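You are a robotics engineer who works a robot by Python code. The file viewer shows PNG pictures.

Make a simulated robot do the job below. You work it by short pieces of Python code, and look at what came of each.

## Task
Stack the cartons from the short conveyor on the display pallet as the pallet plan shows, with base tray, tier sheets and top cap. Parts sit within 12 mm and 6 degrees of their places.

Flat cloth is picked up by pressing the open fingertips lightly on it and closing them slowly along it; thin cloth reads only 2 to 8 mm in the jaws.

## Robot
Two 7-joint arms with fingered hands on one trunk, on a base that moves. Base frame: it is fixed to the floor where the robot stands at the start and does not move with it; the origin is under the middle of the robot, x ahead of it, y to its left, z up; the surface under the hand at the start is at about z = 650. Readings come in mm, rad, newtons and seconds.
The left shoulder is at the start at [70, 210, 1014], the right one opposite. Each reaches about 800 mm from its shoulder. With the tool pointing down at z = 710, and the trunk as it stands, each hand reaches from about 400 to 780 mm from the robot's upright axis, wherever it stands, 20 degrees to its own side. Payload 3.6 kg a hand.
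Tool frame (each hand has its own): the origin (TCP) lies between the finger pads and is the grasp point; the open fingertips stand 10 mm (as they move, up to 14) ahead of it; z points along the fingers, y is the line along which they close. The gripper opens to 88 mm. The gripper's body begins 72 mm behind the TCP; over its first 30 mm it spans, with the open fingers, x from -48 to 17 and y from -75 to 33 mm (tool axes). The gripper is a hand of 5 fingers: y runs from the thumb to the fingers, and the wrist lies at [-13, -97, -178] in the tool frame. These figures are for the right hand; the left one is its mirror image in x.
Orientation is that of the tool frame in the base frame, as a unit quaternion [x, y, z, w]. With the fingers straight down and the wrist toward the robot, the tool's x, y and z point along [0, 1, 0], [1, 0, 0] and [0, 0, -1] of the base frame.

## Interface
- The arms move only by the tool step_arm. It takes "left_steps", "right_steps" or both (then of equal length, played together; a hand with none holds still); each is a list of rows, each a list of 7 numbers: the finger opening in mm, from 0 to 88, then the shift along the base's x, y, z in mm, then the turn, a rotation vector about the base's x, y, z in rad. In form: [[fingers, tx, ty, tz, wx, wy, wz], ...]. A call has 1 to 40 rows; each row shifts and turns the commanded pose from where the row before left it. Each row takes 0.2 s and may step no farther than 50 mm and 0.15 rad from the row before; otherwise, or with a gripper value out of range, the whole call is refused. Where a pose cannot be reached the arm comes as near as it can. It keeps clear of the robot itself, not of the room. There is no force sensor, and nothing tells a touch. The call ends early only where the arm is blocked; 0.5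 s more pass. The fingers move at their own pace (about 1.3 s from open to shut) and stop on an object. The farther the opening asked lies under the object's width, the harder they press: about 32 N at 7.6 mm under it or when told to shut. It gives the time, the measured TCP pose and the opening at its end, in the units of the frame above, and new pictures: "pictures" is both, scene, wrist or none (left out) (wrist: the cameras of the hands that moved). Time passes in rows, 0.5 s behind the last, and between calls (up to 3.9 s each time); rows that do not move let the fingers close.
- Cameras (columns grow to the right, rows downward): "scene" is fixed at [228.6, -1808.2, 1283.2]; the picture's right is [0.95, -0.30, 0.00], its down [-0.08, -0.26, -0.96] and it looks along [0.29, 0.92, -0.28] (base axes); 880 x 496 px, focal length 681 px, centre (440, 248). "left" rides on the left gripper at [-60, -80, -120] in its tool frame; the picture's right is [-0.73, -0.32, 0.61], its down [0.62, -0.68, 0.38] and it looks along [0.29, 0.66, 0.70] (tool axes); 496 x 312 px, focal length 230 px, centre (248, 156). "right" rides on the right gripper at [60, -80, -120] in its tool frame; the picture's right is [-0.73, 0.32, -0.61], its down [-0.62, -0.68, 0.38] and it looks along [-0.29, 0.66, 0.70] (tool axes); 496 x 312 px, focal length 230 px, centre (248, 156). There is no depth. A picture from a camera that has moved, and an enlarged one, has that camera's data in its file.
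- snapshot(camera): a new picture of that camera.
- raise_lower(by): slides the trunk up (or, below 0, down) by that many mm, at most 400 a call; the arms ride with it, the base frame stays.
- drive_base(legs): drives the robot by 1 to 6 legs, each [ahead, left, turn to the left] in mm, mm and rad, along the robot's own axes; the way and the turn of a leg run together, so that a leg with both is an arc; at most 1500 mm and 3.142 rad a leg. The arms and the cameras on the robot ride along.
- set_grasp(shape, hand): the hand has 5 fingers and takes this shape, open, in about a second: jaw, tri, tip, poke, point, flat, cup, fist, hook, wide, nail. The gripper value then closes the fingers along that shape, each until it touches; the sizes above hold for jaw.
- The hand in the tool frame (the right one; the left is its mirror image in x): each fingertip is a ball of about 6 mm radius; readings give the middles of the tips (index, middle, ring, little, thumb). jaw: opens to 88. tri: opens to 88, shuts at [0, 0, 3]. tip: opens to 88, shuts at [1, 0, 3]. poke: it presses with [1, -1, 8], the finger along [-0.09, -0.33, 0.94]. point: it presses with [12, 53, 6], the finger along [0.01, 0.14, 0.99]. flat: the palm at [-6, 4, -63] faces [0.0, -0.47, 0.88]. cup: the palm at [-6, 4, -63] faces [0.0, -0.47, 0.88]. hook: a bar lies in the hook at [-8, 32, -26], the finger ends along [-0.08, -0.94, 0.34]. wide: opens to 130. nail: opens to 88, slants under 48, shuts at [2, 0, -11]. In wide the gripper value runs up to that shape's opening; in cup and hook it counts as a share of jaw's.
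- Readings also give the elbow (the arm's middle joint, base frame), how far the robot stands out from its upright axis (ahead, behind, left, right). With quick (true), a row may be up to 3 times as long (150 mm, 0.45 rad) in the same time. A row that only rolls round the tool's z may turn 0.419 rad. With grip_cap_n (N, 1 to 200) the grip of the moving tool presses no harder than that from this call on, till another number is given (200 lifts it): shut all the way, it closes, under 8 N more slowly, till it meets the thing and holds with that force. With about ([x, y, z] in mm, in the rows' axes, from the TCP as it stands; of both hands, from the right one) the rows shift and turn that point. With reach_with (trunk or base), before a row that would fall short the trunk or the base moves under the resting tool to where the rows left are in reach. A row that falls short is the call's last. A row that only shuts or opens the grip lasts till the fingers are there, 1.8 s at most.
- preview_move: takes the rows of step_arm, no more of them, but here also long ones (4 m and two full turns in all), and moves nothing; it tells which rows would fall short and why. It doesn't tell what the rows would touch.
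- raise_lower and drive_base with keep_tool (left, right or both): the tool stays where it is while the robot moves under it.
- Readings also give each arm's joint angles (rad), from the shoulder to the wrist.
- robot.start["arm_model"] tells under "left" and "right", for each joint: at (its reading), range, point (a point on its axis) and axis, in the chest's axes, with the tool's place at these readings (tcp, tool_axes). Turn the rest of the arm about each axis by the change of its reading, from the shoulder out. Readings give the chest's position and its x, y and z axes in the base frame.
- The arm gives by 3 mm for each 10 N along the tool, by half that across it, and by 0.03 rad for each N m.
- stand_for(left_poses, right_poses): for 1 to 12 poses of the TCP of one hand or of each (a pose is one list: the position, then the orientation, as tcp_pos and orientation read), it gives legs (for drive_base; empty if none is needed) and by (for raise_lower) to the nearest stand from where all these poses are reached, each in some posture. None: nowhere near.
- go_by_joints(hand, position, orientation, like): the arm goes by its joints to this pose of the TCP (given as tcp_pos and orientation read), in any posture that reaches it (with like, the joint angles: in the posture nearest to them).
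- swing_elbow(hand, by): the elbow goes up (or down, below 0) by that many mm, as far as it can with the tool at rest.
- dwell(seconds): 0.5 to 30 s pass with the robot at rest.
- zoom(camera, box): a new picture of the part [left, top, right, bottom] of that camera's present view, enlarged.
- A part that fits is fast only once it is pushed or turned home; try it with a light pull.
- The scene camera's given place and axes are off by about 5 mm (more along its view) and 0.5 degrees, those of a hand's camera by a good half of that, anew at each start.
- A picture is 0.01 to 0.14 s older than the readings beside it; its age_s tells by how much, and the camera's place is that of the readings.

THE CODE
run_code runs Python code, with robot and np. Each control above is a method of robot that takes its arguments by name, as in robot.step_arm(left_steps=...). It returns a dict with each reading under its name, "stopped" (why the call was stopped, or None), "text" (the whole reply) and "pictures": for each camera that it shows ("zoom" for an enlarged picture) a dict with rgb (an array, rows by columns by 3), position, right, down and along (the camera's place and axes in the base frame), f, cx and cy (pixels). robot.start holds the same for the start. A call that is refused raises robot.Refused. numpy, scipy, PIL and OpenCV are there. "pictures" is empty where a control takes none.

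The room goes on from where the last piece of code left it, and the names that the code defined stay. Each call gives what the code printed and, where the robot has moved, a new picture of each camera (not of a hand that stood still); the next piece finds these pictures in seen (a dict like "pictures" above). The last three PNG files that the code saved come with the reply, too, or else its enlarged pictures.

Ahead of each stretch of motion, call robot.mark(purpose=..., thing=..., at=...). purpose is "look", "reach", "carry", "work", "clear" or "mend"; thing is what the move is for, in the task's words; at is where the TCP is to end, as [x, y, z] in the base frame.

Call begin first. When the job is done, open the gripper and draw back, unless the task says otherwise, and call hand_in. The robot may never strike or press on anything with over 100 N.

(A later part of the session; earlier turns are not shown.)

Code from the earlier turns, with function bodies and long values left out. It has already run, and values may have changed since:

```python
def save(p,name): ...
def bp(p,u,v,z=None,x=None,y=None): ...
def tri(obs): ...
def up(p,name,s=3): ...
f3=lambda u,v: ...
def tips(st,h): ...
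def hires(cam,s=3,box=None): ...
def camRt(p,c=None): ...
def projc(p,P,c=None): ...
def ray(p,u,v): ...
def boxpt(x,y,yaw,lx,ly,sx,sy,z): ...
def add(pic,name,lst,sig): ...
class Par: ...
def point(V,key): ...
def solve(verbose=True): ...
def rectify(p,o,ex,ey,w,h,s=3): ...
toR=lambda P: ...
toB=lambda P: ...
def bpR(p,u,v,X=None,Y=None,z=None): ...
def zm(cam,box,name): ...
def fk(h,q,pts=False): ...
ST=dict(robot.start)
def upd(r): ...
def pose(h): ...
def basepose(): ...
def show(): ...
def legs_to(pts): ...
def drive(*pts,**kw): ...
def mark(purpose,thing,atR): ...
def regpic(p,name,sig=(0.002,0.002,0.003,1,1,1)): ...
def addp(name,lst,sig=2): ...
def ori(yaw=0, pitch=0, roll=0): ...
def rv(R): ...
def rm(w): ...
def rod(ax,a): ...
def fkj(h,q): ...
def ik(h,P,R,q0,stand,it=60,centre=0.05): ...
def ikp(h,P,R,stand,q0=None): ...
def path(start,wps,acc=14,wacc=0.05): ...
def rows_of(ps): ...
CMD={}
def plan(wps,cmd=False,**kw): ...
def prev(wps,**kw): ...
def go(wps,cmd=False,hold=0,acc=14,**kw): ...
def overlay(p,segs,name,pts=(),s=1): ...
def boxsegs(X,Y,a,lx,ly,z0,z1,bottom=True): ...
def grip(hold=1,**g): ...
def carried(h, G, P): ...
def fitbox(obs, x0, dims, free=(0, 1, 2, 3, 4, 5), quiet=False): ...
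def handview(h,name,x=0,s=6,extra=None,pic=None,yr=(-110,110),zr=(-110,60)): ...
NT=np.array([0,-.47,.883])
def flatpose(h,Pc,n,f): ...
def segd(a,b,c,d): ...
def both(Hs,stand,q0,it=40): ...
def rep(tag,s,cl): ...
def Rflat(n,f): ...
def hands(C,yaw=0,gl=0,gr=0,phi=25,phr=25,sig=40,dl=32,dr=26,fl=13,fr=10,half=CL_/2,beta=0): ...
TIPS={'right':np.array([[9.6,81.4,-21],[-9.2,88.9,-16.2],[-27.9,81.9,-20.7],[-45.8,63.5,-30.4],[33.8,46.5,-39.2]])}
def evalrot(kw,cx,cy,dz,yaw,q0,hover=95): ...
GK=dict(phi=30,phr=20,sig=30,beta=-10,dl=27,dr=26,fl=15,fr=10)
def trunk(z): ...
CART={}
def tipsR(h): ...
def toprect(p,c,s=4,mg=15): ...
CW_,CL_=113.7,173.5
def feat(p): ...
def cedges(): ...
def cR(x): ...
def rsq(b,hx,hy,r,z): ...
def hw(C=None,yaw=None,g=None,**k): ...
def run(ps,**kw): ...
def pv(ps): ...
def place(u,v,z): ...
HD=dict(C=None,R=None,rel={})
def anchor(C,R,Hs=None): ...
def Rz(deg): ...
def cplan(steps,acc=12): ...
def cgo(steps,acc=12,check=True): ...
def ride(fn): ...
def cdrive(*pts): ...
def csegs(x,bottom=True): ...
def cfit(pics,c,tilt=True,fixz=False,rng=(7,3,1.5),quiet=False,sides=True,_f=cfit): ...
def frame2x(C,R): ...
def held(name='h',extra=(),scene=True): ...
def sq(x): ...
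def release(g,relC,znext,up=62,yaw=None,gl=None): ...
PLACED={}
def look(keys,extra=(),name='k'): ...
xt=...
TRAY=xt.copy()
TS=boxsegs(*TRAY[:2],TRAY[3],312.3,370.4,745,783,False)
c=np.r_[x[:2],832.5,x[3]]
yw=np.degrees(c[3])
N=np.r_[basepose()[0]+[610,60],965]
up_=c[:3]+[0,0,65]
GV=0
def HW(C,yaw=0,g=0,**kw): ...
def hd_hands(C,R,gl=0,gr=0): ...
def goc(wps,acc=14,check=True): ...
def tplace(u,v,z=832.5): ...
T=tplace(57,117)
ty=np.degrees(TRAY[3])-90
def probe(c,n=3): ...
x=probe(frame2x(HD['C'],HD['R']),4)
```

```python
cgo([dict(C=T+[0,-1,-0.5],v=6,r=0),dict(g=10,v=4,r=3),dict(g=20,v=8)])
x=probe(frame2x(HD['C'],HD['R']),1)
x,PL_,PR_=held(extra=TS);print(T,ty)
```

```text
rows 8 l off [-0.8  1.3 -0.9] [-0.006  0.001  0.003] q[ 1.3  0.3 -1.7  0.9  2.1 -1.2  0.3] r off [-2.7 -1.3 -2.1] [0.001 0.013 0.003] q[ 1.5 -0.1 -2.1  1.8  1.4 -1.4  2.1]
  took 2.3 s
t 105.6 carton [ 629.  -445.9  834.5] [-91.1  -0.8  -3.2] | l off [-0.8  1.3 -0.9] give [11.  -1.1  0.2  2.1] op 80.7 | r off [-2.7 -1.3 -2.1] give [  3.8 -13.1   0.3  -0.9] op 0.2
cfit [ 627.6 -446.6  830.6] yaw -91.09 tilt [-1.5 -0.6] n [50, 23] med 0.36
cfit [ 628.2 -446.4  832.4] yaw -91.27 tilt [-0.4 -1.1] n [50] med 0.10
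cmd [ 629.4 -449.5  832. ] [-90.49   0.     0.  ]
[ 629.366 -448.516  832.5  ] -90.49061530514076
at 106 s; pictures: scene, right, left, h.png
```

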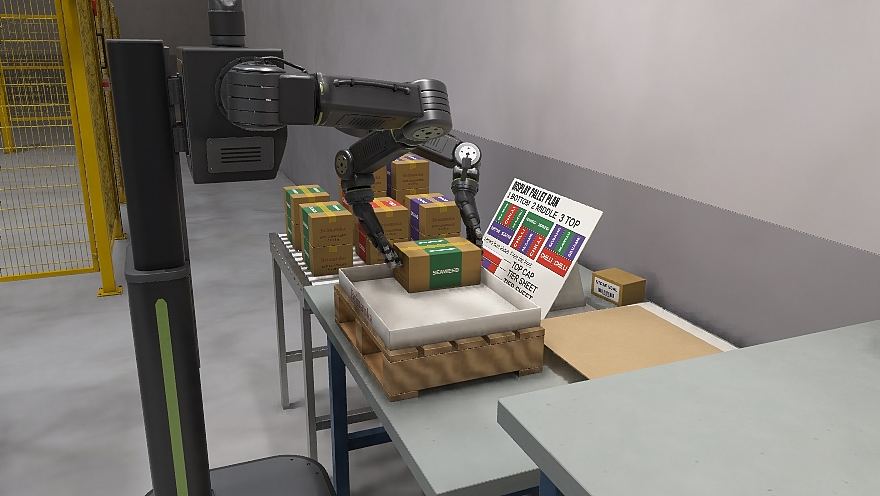

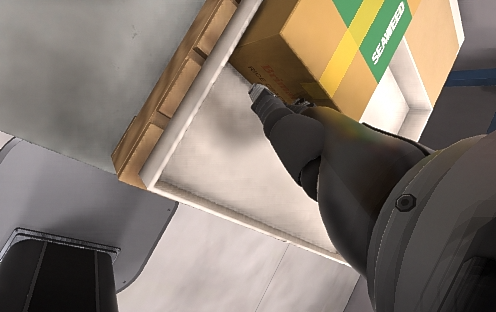

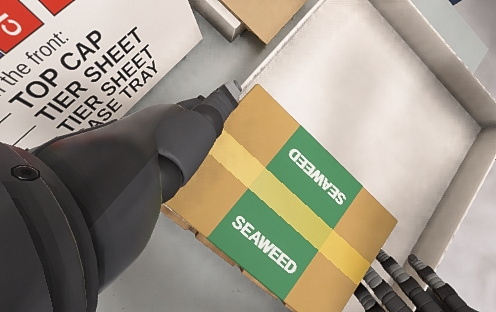

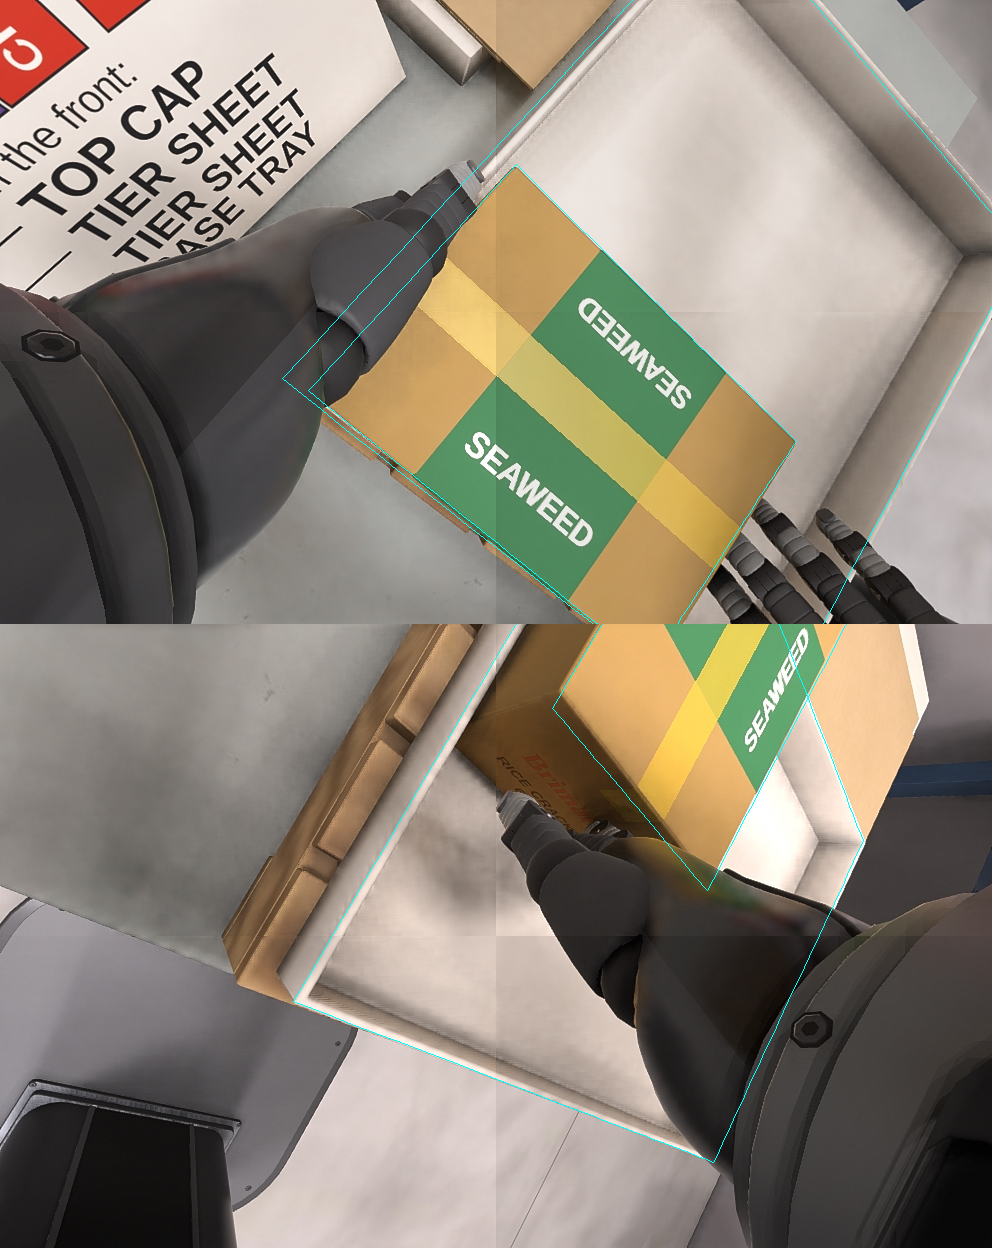

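```python
for i in range(3):
    upd(robot.dwell(seconds=0.5));x=probe(x,1)
    if max(np.abs((np.array(ST[h+'_fingertips'])-TIPS[h])@NT).max() for h in('left','right'))<2.5: break
```

```text
t 106.1 carton [ 629.3 -445.9  835.3] [-91.2  -0.6  -3.6] | l off [-0.8  1.1 -0.9] give [ 7.7 -1.1  0.2  1.1] op 80.7 | r off [-1.3 -1.7 -0.4] give [ 3.6 -9.8  0.3 -0.9] op 0.2
t 106.6 carton [ 629.  -445.9  834.8] [-91.1  -0.6  -3.3] | l off [-0.8  1.2 -0.8] give [ 0.2 -1.1  0.2  1.1] op 80.7 | r off [-1.5 -1.7 -0.4] give [ 3.6 -1.3  0.3 -0.9] op 0.2
t 107.1 carton [ 629.1 -445.9  834.9] [-91.   -0.8  -3.3] | l off [-0.8  1.3 -0.8] give [ 0.2 -1.1  0.2  1.1] op 80.7 | r off [-1.5 -1.6 -0.4] give [ 7.1 -1.3  0.3 -0.9] op 0.2
at 107 s; pictures: scene
```

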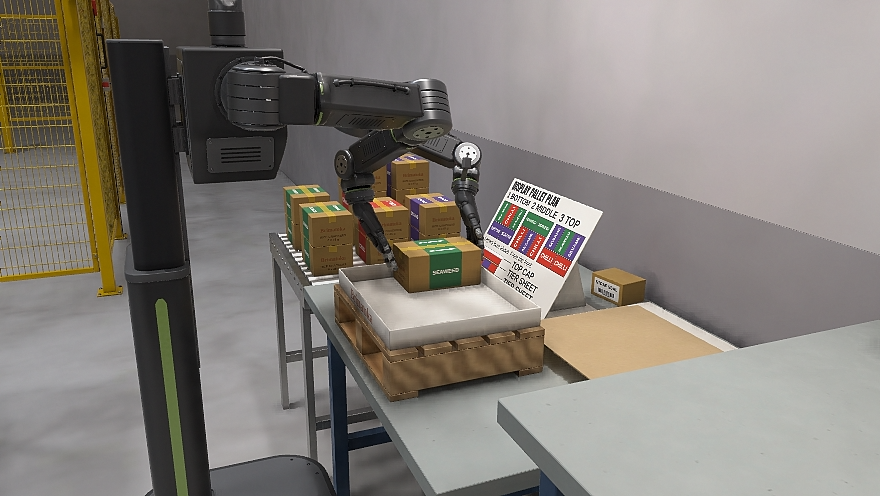

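```python
print(ST['right_fingertips'],ST['left_fingertips'])
p=zm('scene',[355,205,425,275],'s8')
sq(x)
```

```text
[[9.6, 76.9, -15.4], [-10.3, 90.4, -16.9], [-27.0, 81.7, -20.5], [-45.3, 64.2, -31.1], [34.1, 47.5, -39.9]] [[-10.1, 80.7, -21.1], [8.6, 88.9, -17.4], [28.6, 82.1, -20.4], [45.5, 63.4, -29.2], [-33.8, 46.5, -39.2]]
  left tips in carton frame [[22.8, 100.9, -27.9], [11.0, 103.3, -44.8], [-10.1, 103.0, -48.3], [-35.0, 100.6, -38.9], [24.3, 95.5, 17.1]] give [ 0.2 -1.1  0.2  1.1  0. ]
  right tips in carton frame [[-7.0, -113.7, -31.7], [15.4, -105.0, -31.9], [28.1, -112.1, -19.4], [38.7, -122.3, 3.8], [-42.5, -119.0, -3.7]] give [ 7.1 -1.3  0.3 -0.9 -1.1]
at 107 s; pictures: s8.png
```

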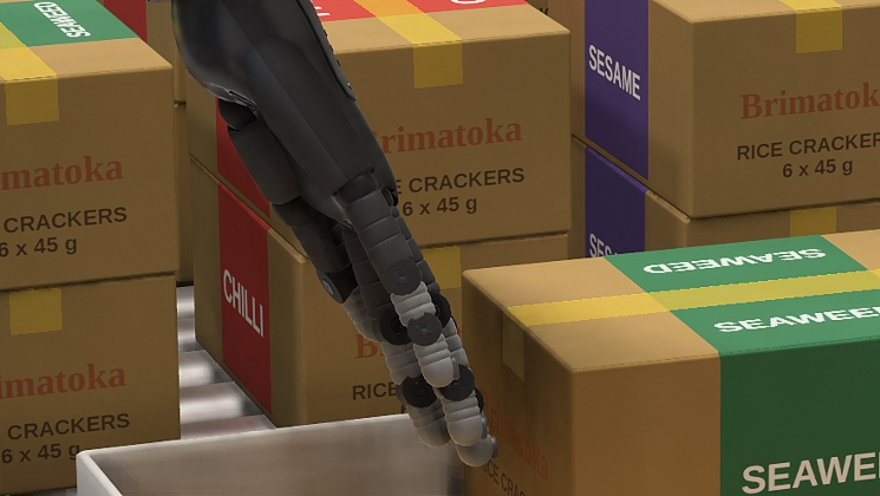

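```python
GK.update(fl=17,fr=0,dl=35,dr=34)
def retreat(relC,znext,yaw=None,up=62):
    C,R=HD['C'],HD['R'];b,a=basepose();N=np.r_[b+relC,znext];U=C+[0,0,up]
    W=[dict(hd_hands(U,R),r=25,v=35)]
    if yaw is not None:
        for k in(1/3,2/3): W.append(HW(U+(N-U)*k,yaw*(1-k),14,r=80))
    W.append(HW(N,0,14));goc(W);HD['C']=None
c=CART['BR2']
mark('clear','SEAWEED carton',HW([*(basepose()[0]+[600,130]),965])['right'][0])
retreat((600,130),965,yaw=-90)
PLACED['1GL']=np.r_[629,-446.5,832.5,np.radians(-91.1)]
_=look(['1GL'],TS)
```

```text
rows 17 l off [-1.1  0.8 -1.5] [-0.004 -0.004 -0.001] q[ 1.9  0.9 -2.1  1.8  1.5 -0.7  2.3] r off [-1.1  1.  -1.2] [-0.     0.005  0.004] q[ 1.8  0.3 -2.1  1.5  1.6 -1.  -0.2]
  took 4.4 s
1GL cfit [ 629.7 -443.8  832.5] yaw -91.42 tilt [ 0. -0.] n [18, 53, 84] med 0.28
    u,v [ 63.8 123.9]
at 112 s; pictures: scene, right, left, ks.png, k.png
```

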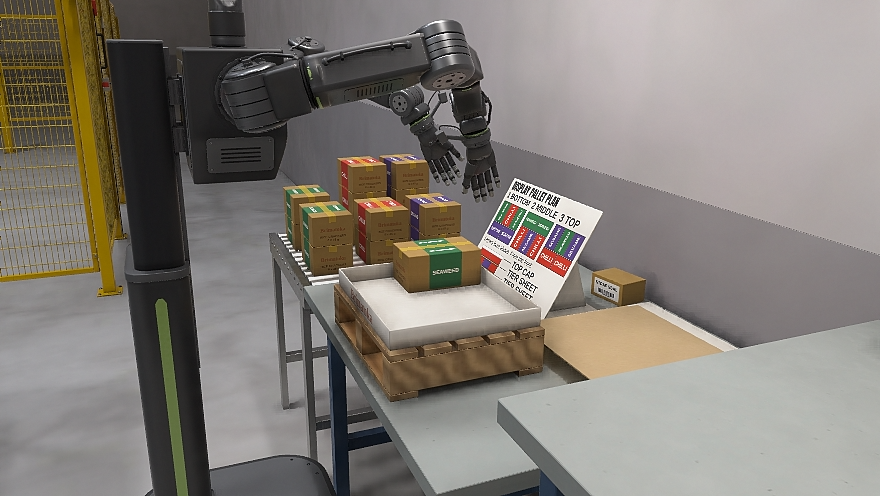

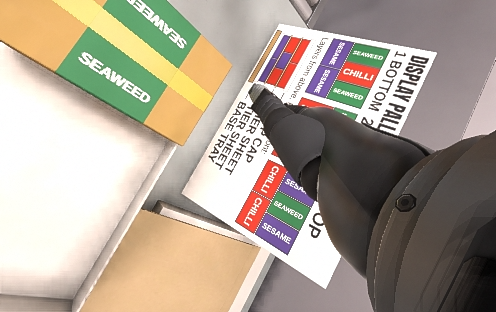

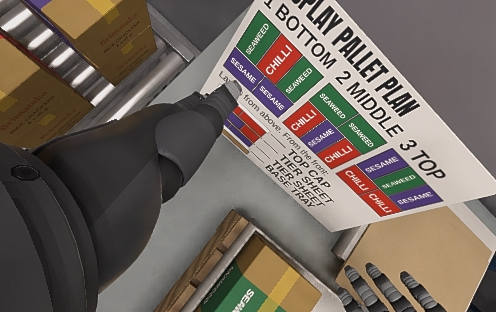

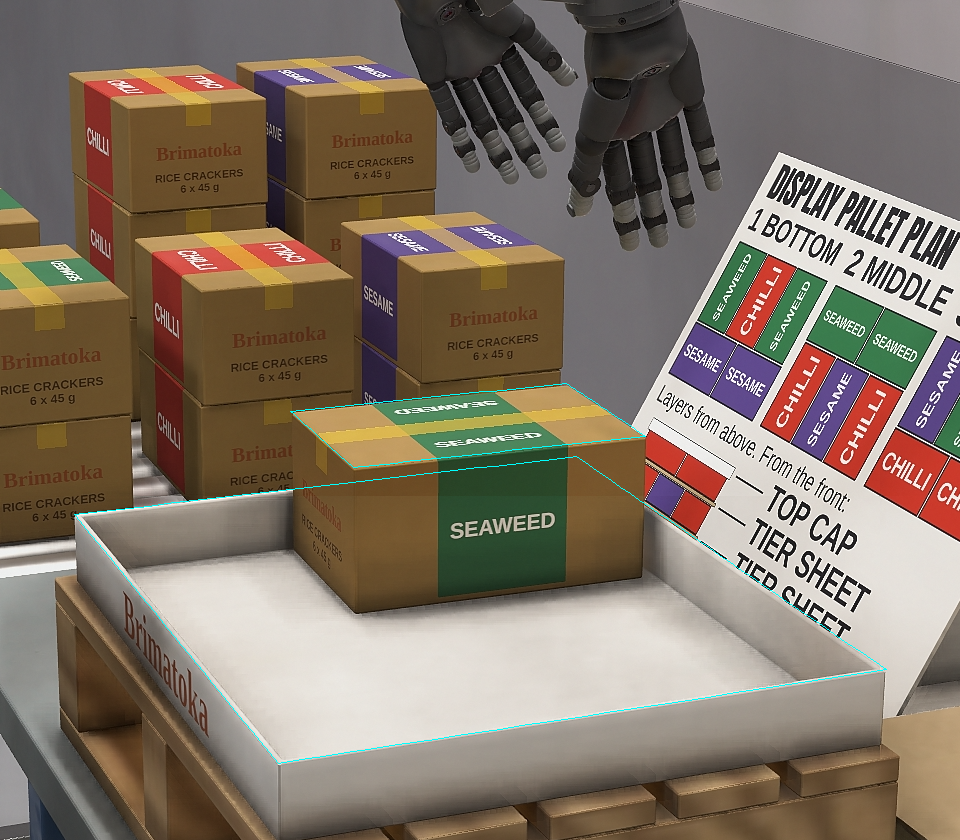

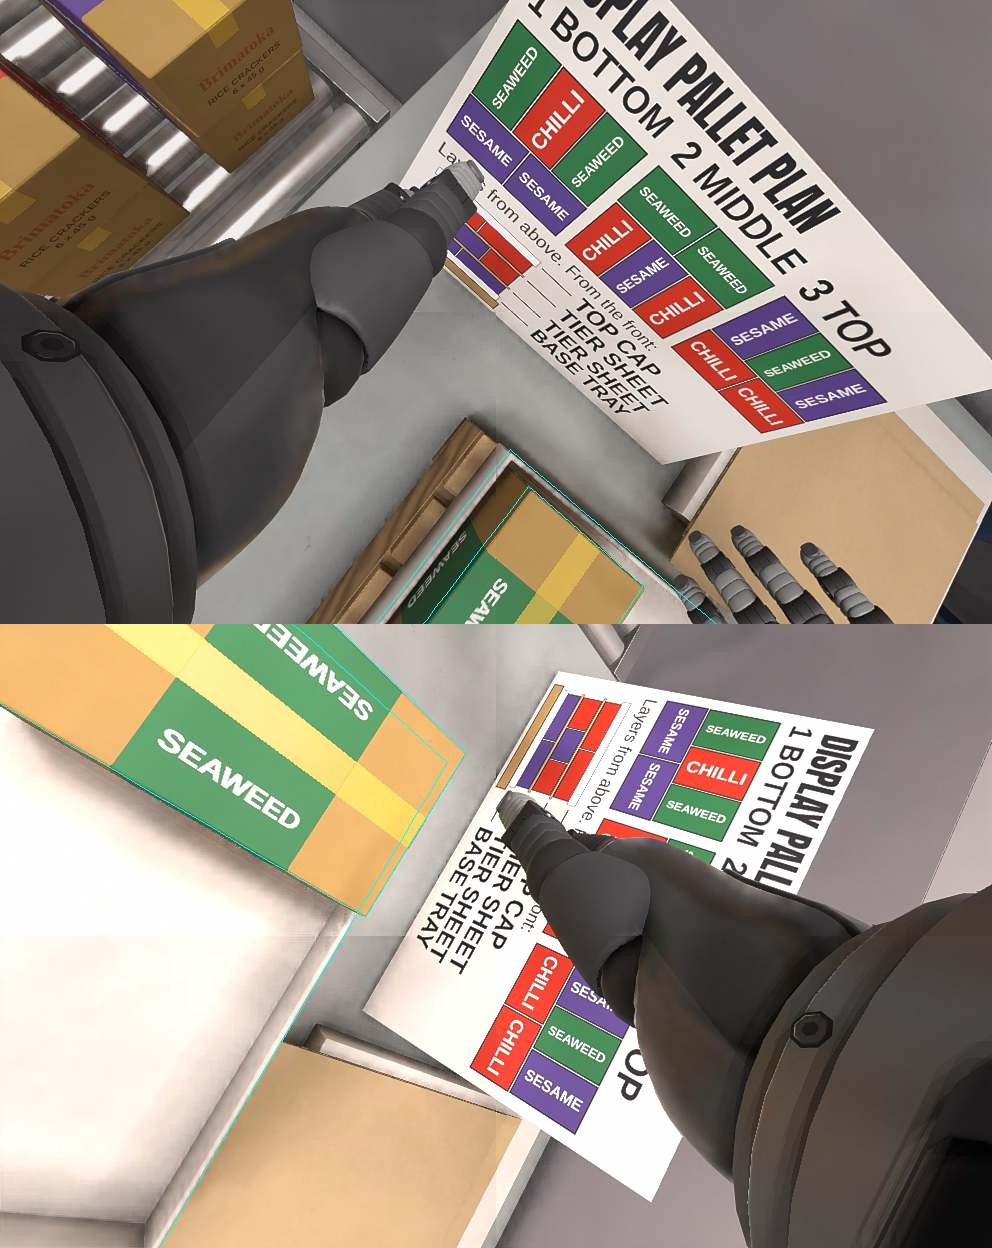

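```python
def hover_fit(key):
    PL_=hires('left',2);PR_=hires('right',2);c=CART[key]
    x=cfit([PL_,PR_],c,tilt=False,fixz=True,rng=(7,3,2))
    print('  was',c[:3].round(1),np.degrees(c[3]).round(2))
    assert np.linalg.norm(x[:2]-c[:2])<6
    x[2]=c[2];CART[key]=x[:4];return x[:4]
def pick(key,name,dest,lift=25,gq=-7.5,**kw):
    c=CART[key];yw=np.degrees(c[3])
    mark('reach',name,HW(c[:3],yw,**kw)['right'][0])
    goc([HW(c[:3]+[0,0,38],yw,12,v=30,r=12,**kw),HW(c[:3],yw,8,v=25,r=6,**kw),HW(c[:3],yw,gq,v=6,**kw)])
    anchor(c[:3],Rz(yw),CMD)
    mark('carry',name,dest)
c=CART['BR2']
mark('reach','CHILLI carton',HW(c[:3])['right'][0])
cdrive((73,-370,0),(c[0]-600,c[1]-130,0))
hover_fit('BR2')
T=tplace(57,0)
pick('BR2','CHILLI carton',HW(T,-90)['right'][0])
b,a=basepose()
cgo([dict(C=HD['C']+[0,0,22],v=14,r=10),dict(C=np.r_[b+[560,100],935],v=30,r=50),dict(C=np.r_[b+[465,-60],935],yaw=-90,v=36)])
x,PL_,PR_=held();sq(x)
```

```text
base [ 67.1 175.2] 0.005 None took 4.1 s
cfit [671.8 304.2 906.5] yaw 0.60 tilt [-0.  0.] n [50, 60] med 0.61
  was [673.1 305.2 903.6] 1.0
  rows 7 l off [ 4.3 -0.7 -0.8] [ 0.004 -0.005  0.   ] q[ 1.7  0.8 -2.1  1.7  1.3 -0.6  2.5] r off [ 5.3 -5.1 -2.4] [-0.007  0.004 -0.007] q[ 1.7  0.2 -2.   1.4  1.5 -1.  -0.2]
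  took 1.9 s
  rows 21 l off [10.6 -4.6 -1.1] [-0.006 -0.01   0.01 ] q[ 1.5  0.2 -1.7  1.1  2.1 -1.2  0.6] r off [-0.2 -5.5 -3.9] [ 0.006  0.022 -0.005] q[ 1.9  0.1 -2.1  2.2  1.7 -1.3  2. ]
  took 5.0 s
cfit [537.4 107.9 933.9] yaw -90.48 tilt [-1.1 -0.6] n [41, 45] med 0.40
cfit [535.4 107.8 932.1] yaw -90.21 tilt [-1.6 -2.9] n [50] med 0.07
cmd [533.8 108.  935. ] [-90.   0.   0.]
  left tips in carton frame [[31.7, 89.9, -18.5], [19.6, 94.7, -35.4], [0.2, 92.4, -37.6], [-26.5, 91.2, -29.4], [33.8, 82.0, 26.6]] give [ 0.3 -2.4  0.6 -0.1  0. ]
  right tips in carton frame [[-14.8, -89.7, -35.0], [5.6, -90.4, -38.0], [19.7, -95.8, -25.8], [30.5, -106.8, -3.1], [-50.7, -102.7, -9.3]] give [-0.4  0.7  0.3 -0.9 -1.1]
at 122 s; pictures: scene, right, left, h.png
```

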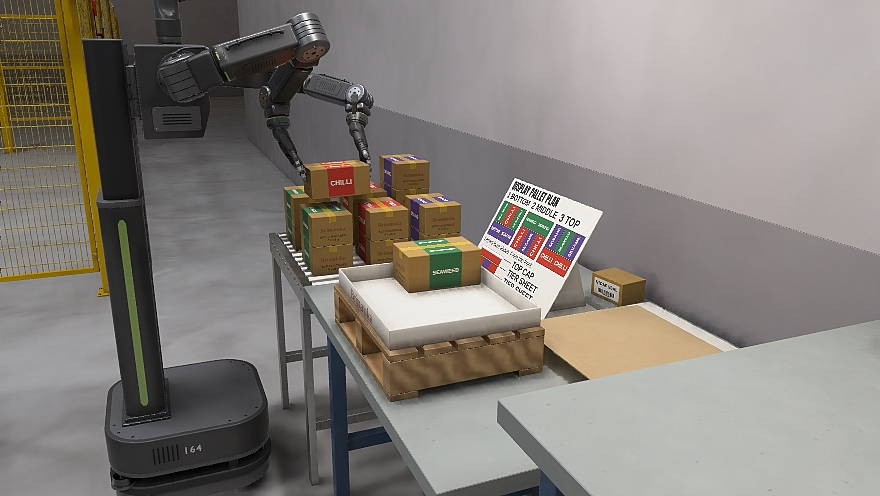

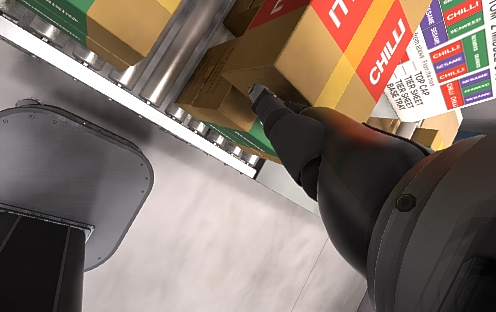

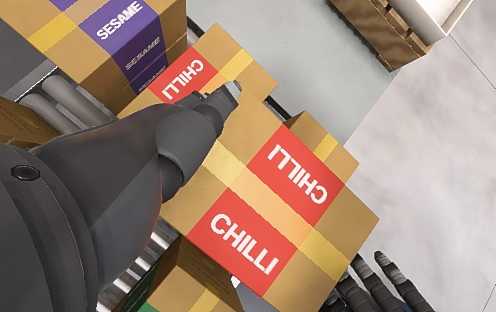

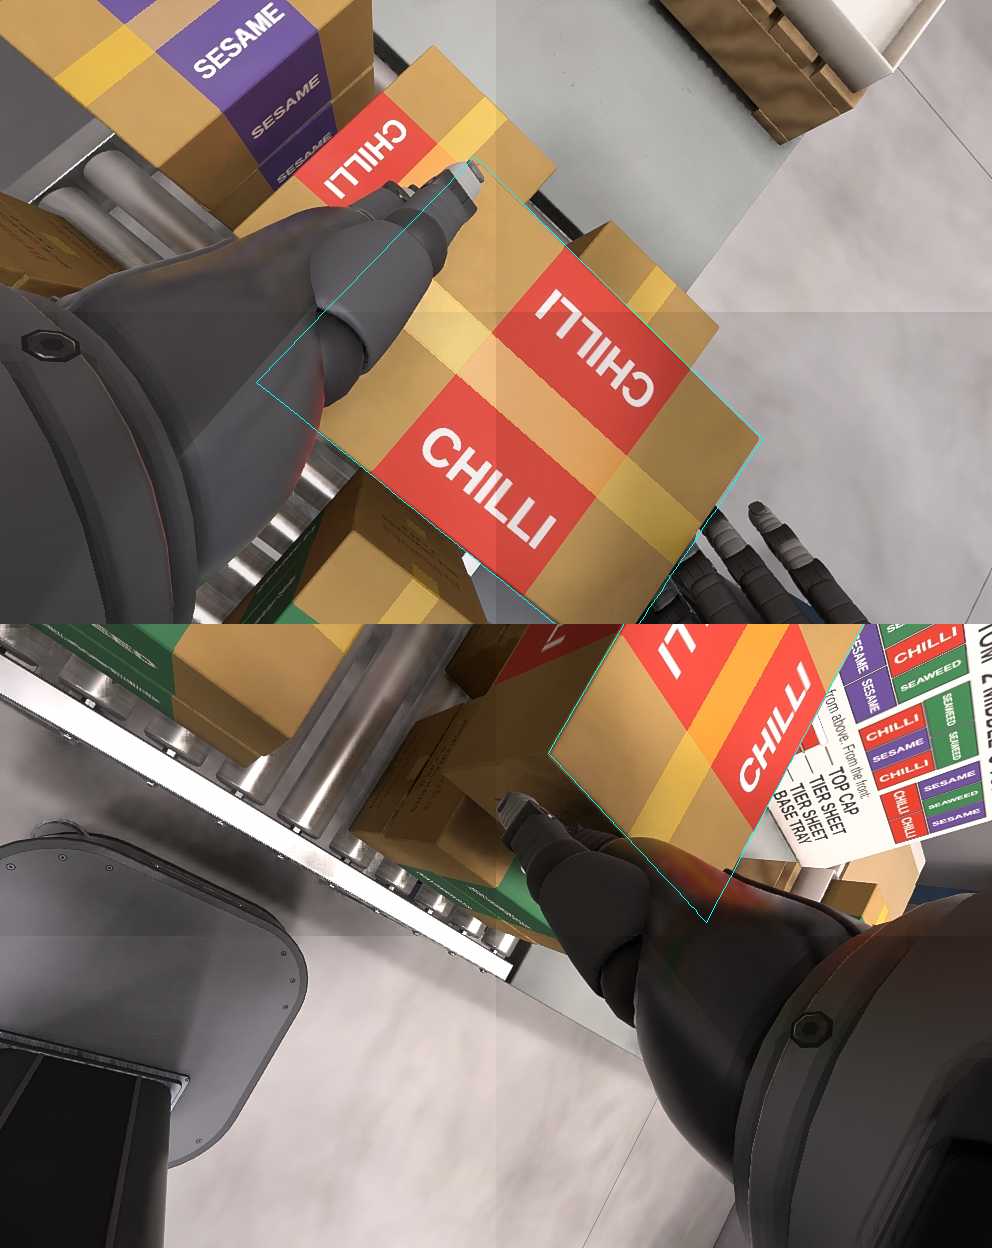

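```python
anchor(x[:3],cR(x))
b,a=basepose();rel=(HD['C'][:2]-b)@rm([0,0,a])[:2,:2]
B=T[:2]+[-8,-10]-rel
mark('carry','CHILLI carton',HW(T,-90)['right'][0])
cdrive((75,-340,0),(B[0],B[1],0))
x,PL_,PR_=held(extra=TS+csegs(PLACED['1GL'],False));sq(x);print(T)
```

```text
base [ 153.8 -509. ] 0.003 None took 5.1 s
cfit [ 623.3 -570.   930.6] yaw -91.58 tilt [-2.4 -1.6] n [50, 47] med 0.69
cfit [ 621.9 -570.1  929.2] yaw -91.26 tilt [-3.  -3.3] n [50] med 0.06
cmd [ 622.4 -568.7  933.9] [-90.42  -1.14  -0.62]
  left tips in carton frame [[32.0, 87.6, -18.0], [19.6, 90.8, -35.1], [-1.6, 91.4, -36.6], [-27.3, 87.3, -26.6], [34.7, 81.3, 26.8]] give [ 1.  -0.7 -1.2  0.2  0. ]
  right tips in carton frame [[-13.9, -93.3, -30.6], [6.5, -93.6, -34.5], [21.3, -97.8, -21.6], [32.9, -108.0, 1.1], [-48.6, -106.1, -3.5]] give [ 0.3  1.7  0.3 -0.9 -1.1]
[ 628.364 -565.512  832.5  ]
at 128 s; pictures: scene, right, left, h.png
```

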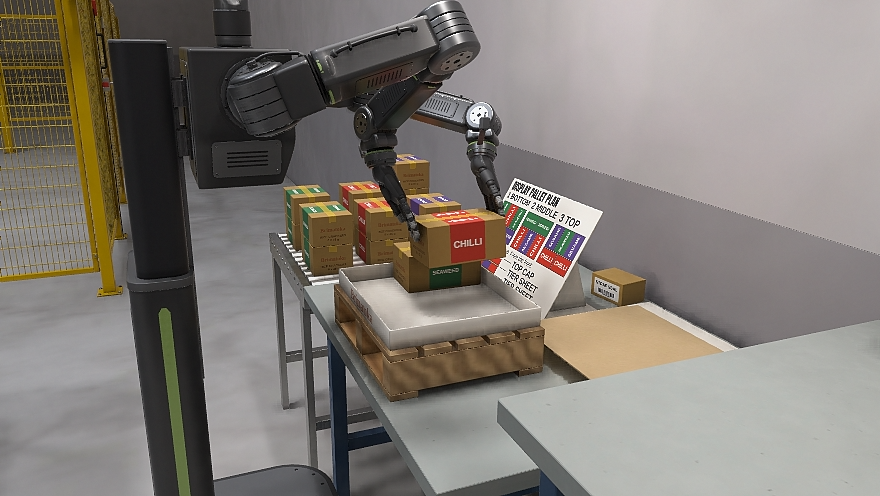

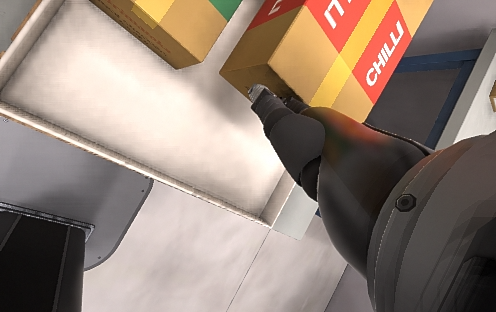

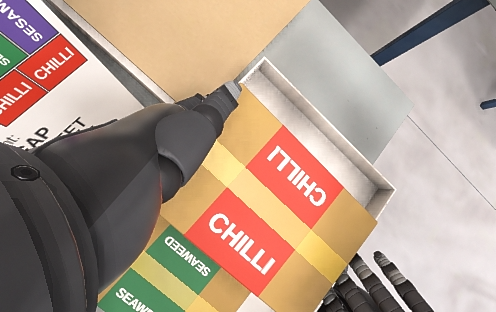

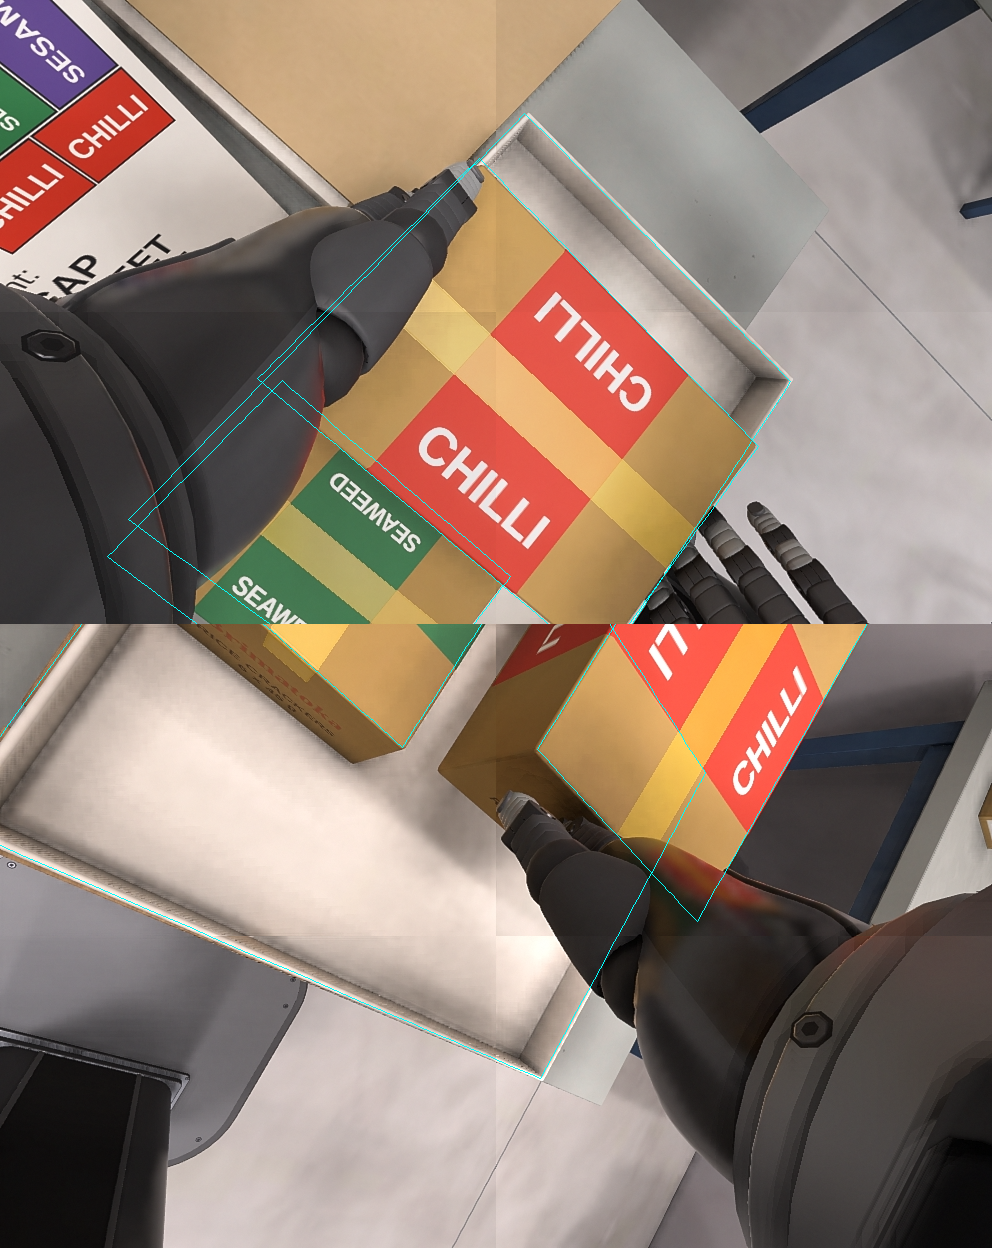

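```python
def clear_of(C,R):
    return [float(np.abs(((tipsR(h)[:4]-C)@R)[:,1]).min()-CL_/2-6) for h in('left','right')]
def letgo(steps,gl=24,gr=30):
    """steps end with the carton on its place; then the hands open and wait till the fingers are off it"""
    steps=[dict(s) for s in steps];steps[-1]['r']=0
    cgo(steps+[dict(gl=gl,gr=gr,v=11)])
    for i in range(4):
        g=clear_of(HD['C'],HD['R']);print('  finger clearance',np.round(g,1))
        if min(g)>3.5: break
        upd(robot.dwell(seconds=0.5))
def sync():
    for h in('left','right'): CMD[h]=pose(h)
T=np.array([627.5,-564,832.5]);ty=-90.6
anchor(x[:3],cR(x))
mark('carry','CHILLI carton',HW(T,ty)['right'][0])
letgo([dict(C=T+[-5,-5,26],yaw=ty,v=25,r=10),dict(C=T+[0,0,8],v=10,r=4),dict(C=T+[0,0,-1],v=6)])
mark('clear','CHILLI carton',HW([*(basepose()[0]+[570,130]),895])['right'][0])
retreat((570,130),900,yaw=-90)
PLACED['1R']=np.r_[T,np.radians(ty)]
_=look(['1GL','1R'],TS)
```

```text
rows 12 l off [ 4.5 -7.7 -2.9] [-0.008  0.002  0.004] q[ 1.3  0.  -1.7  0.6  2.1 -1.3  0.3] r off [ 4.  -6.9 -2.3] [0.001 0.003 0.001] q[ 1.7  0.1 -2.2  2.1  1.4 -1.2  2.2]
  took 3.7 s
  finger clearance [13.1 22.3]
  rows 16 l off [ 4.9 -7.  -1. ] [-0.003 -0.008  0.002] q[ 1.7  0.9 -2.1  1.8  1.2 -0.6  2.6] r off [ 5.1 -7.9 -1.1] [0.001 0.002 0.003] q[ 1.8  0.3 -2.2  1.6  1.4 -0.9 -0. ]
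  took 4.4 s
1GL cfit [ 629.6 -445.4  833.6] yaw -90.89 tilt [-0. -0.] n [32, 35, 68] med 0.73
    u,v [ 63.8 122.3]
1R cfit [ 630.5 -561.5  832.2] yaw -91.61 tilt [0. 0.] n [52, 83] med 0.39
    u,v [64.2  6.1]
at 136 s; pictures: scene, right, left, ks.png, k.png
```

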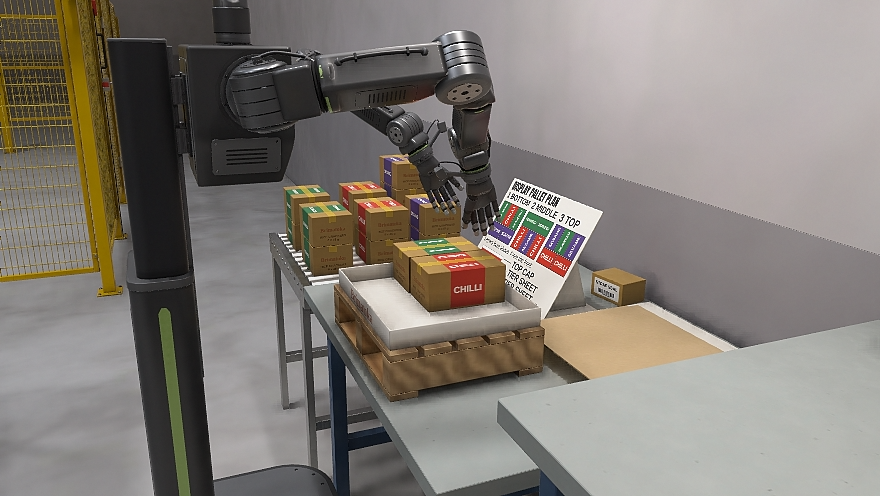

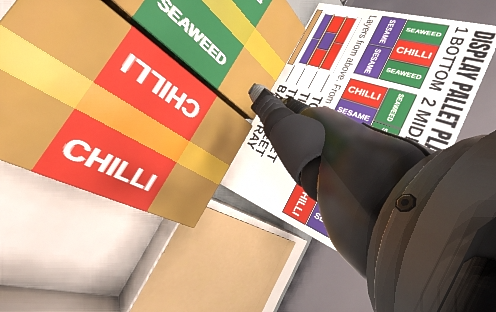

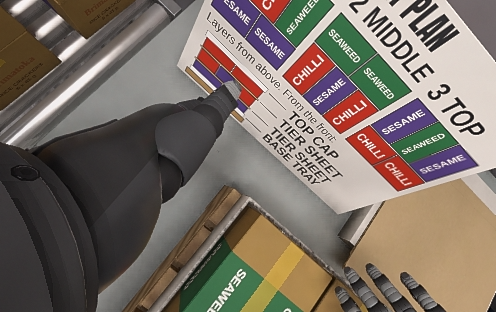

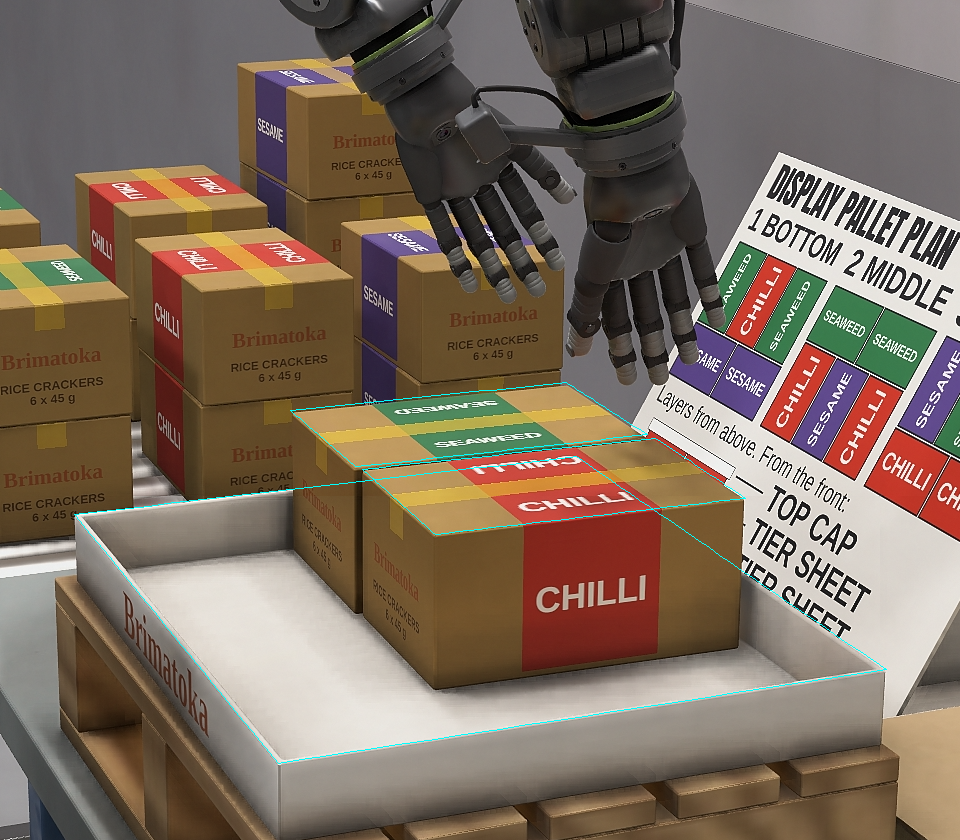

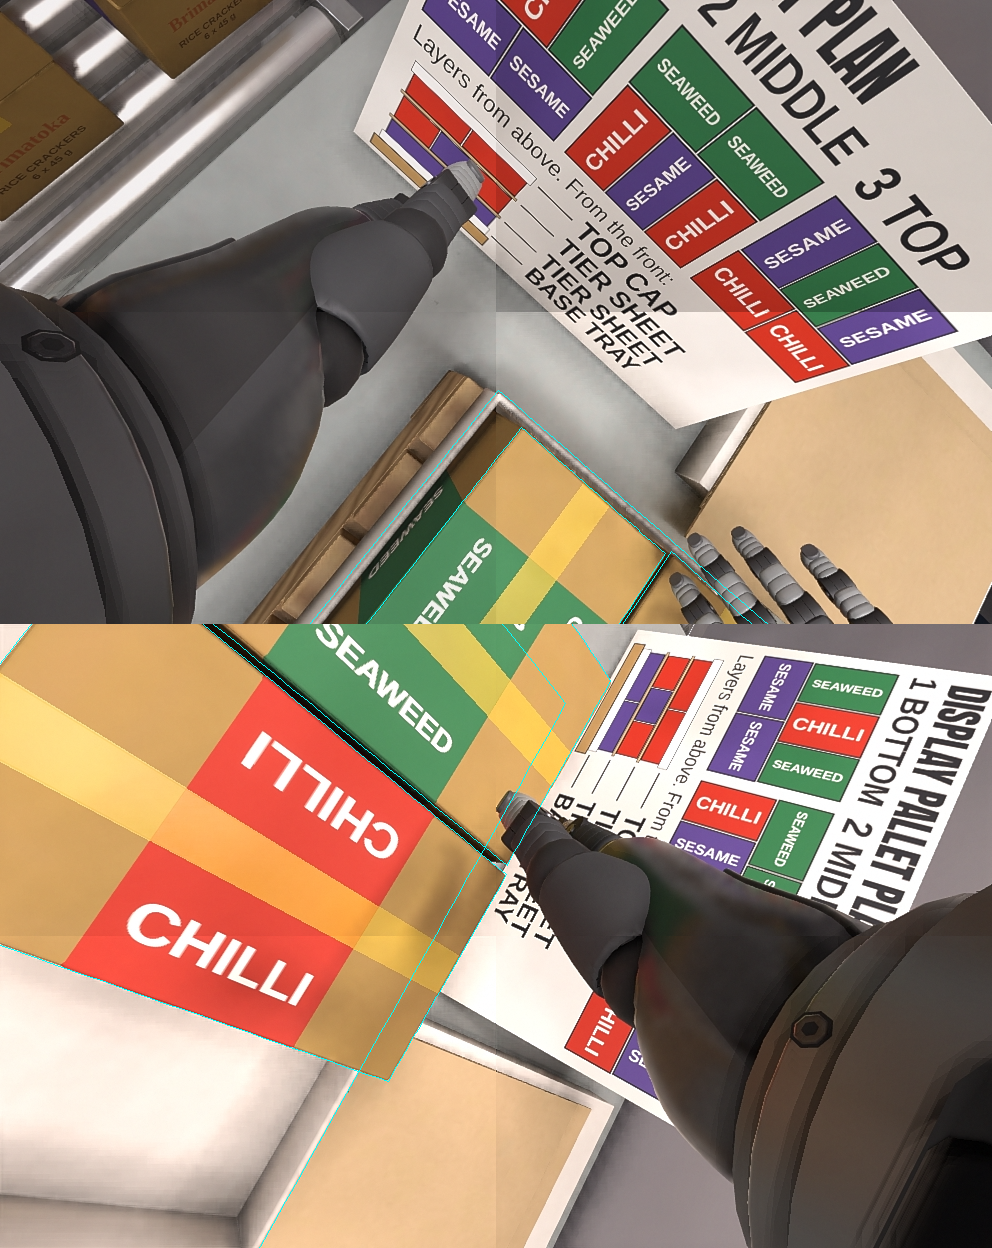

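```python
def fetch(key,name,T,ty,relpick,carry_rel,zc,legs_back=(),rot=True,**kw):
    c=CART[key]
    mark('reach',name,HW(c[:3])['right'][0])
    cdrive(*legs_back,(c[0]-relpick[0],c[1]-relpick[1],0))
    hover_fit(key);sync()
    pick(key,name,HW(T,ty)['right'][0],**kw)
    b,a=basepose();C=HD['C'];E=np.r_[b+carry_rel,zc]
    mid=np.r_[C[:2]+(E[:2]-C[:2])*0.15,max(zc-5,C[2]+30)]
    cgo([dict(C=C+[0,0,22],v=14,r=10),dict(C=mid,v=32,r=45),dict(C=E,yaw=-90 if rot else 0,v=38)])
def deliver(T,off=(0,0),via=(),extra=()):
    c=frame2x(HD['C'],HD['R']);p=robot.snapshot(camera='left')['pictures']['left'];p['cam']='left';x=cfit([p],c)
    b,a=basepose();rel=(x[:2]-b)@rm([0,0,a])[:2,:2];B=T[:2]+off-rel
    cdrive(*via,(B[0],B[1],0))
    x,PL_,PR_=held(extra=list(extra)+sum([csegs(v,False) for k,v in PLACED.items() if abs(v[2]-T[2])<20],[]));sq(x);print('target',T)
    return x,PL_,PR_
T=np.array([627,-681.5,832.5]);ty=-90.9
fetch('FG1','SEAWEED carton',T,ty,(570,130),(465,-90),935)
x,PL_,PR_=deliver(T,(-6,-8),via=[(20,-330,0)],extra=TS)
```

```text
base [-79.9 -81.5] 0.009 None took 2.9 s
cfit [487.8  48.8 819.8] yaw -0.81 tilt [-0.  0.] n [50, 51] med 1.08
  was [488.5  47.7 819.4] -0.32
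  rows 8 l off [-0.2  5.7  0.2] [0.006 0.003 0.005] q[ 1.5  0.8 -2.   1.7  1.  -0.5  2.6] r off [-0.8 -0.4 -0.2] [-0.005 -0.001 -0.006] q[ 1.5  0.2 -2.1  1.4  1.2 -0.9  0.1]
  took 2.2 s
  rows 21 l off [4.3 1.8 2.6] [-0.003 -0.018  0.012] q[ 1.5  0.2 -1.7  1.1  2.1 -1.2  0.7] r off [-7.   1.9 -1.4] [ 0.002  0.026 -0.002] q[ 2.   0.2 -2.1  2.2  1.7 -1.3  2. ]
  took 4.9 s
cfit [ 382.3 -171.6  935.3] yaw -90.55 tilt [-0.5 -8.5] n [51] med 0.25
  base [ 155.1 -595.4] -0.003 None took 4.0 s
cfit [ 619.  -691.8  931.3] yaw -92.22 tilt [ 0.4 -2.7] n [45, 50] med 0.62
cfit [ 617.7 -691.7  931.4] yaw -91.58 tilt [-0.7 -5.8] n [50] med 0.14
cmd [ 619. -691.  935.] [-90.69   0.     0.  ]
  left tips in carton frame [[25.5, 89.9, -15.2], [14.8, 92.8, -32.5], [-7.0, 91.7, -34.1], [-32.2, 89.4, -26.0], [26.7, 84.2, 30.5]] give [ 1.2 -0.3  0.8  0.8  0. ]
  right tips in carton frame [[-20.2, -90.6, -27.1], [0.2, -91.6, -30.6], [14.6, -95.2, -16.3], [25.0, -105.0, 7.2], [-56.1, -102.9, -1.6]] give [ 0.   2.3  0.3 -0.9 -1.1]
target [ 627.  -681.5  832.5]
at 150 s; pictures: scene, right, left, h.png
```

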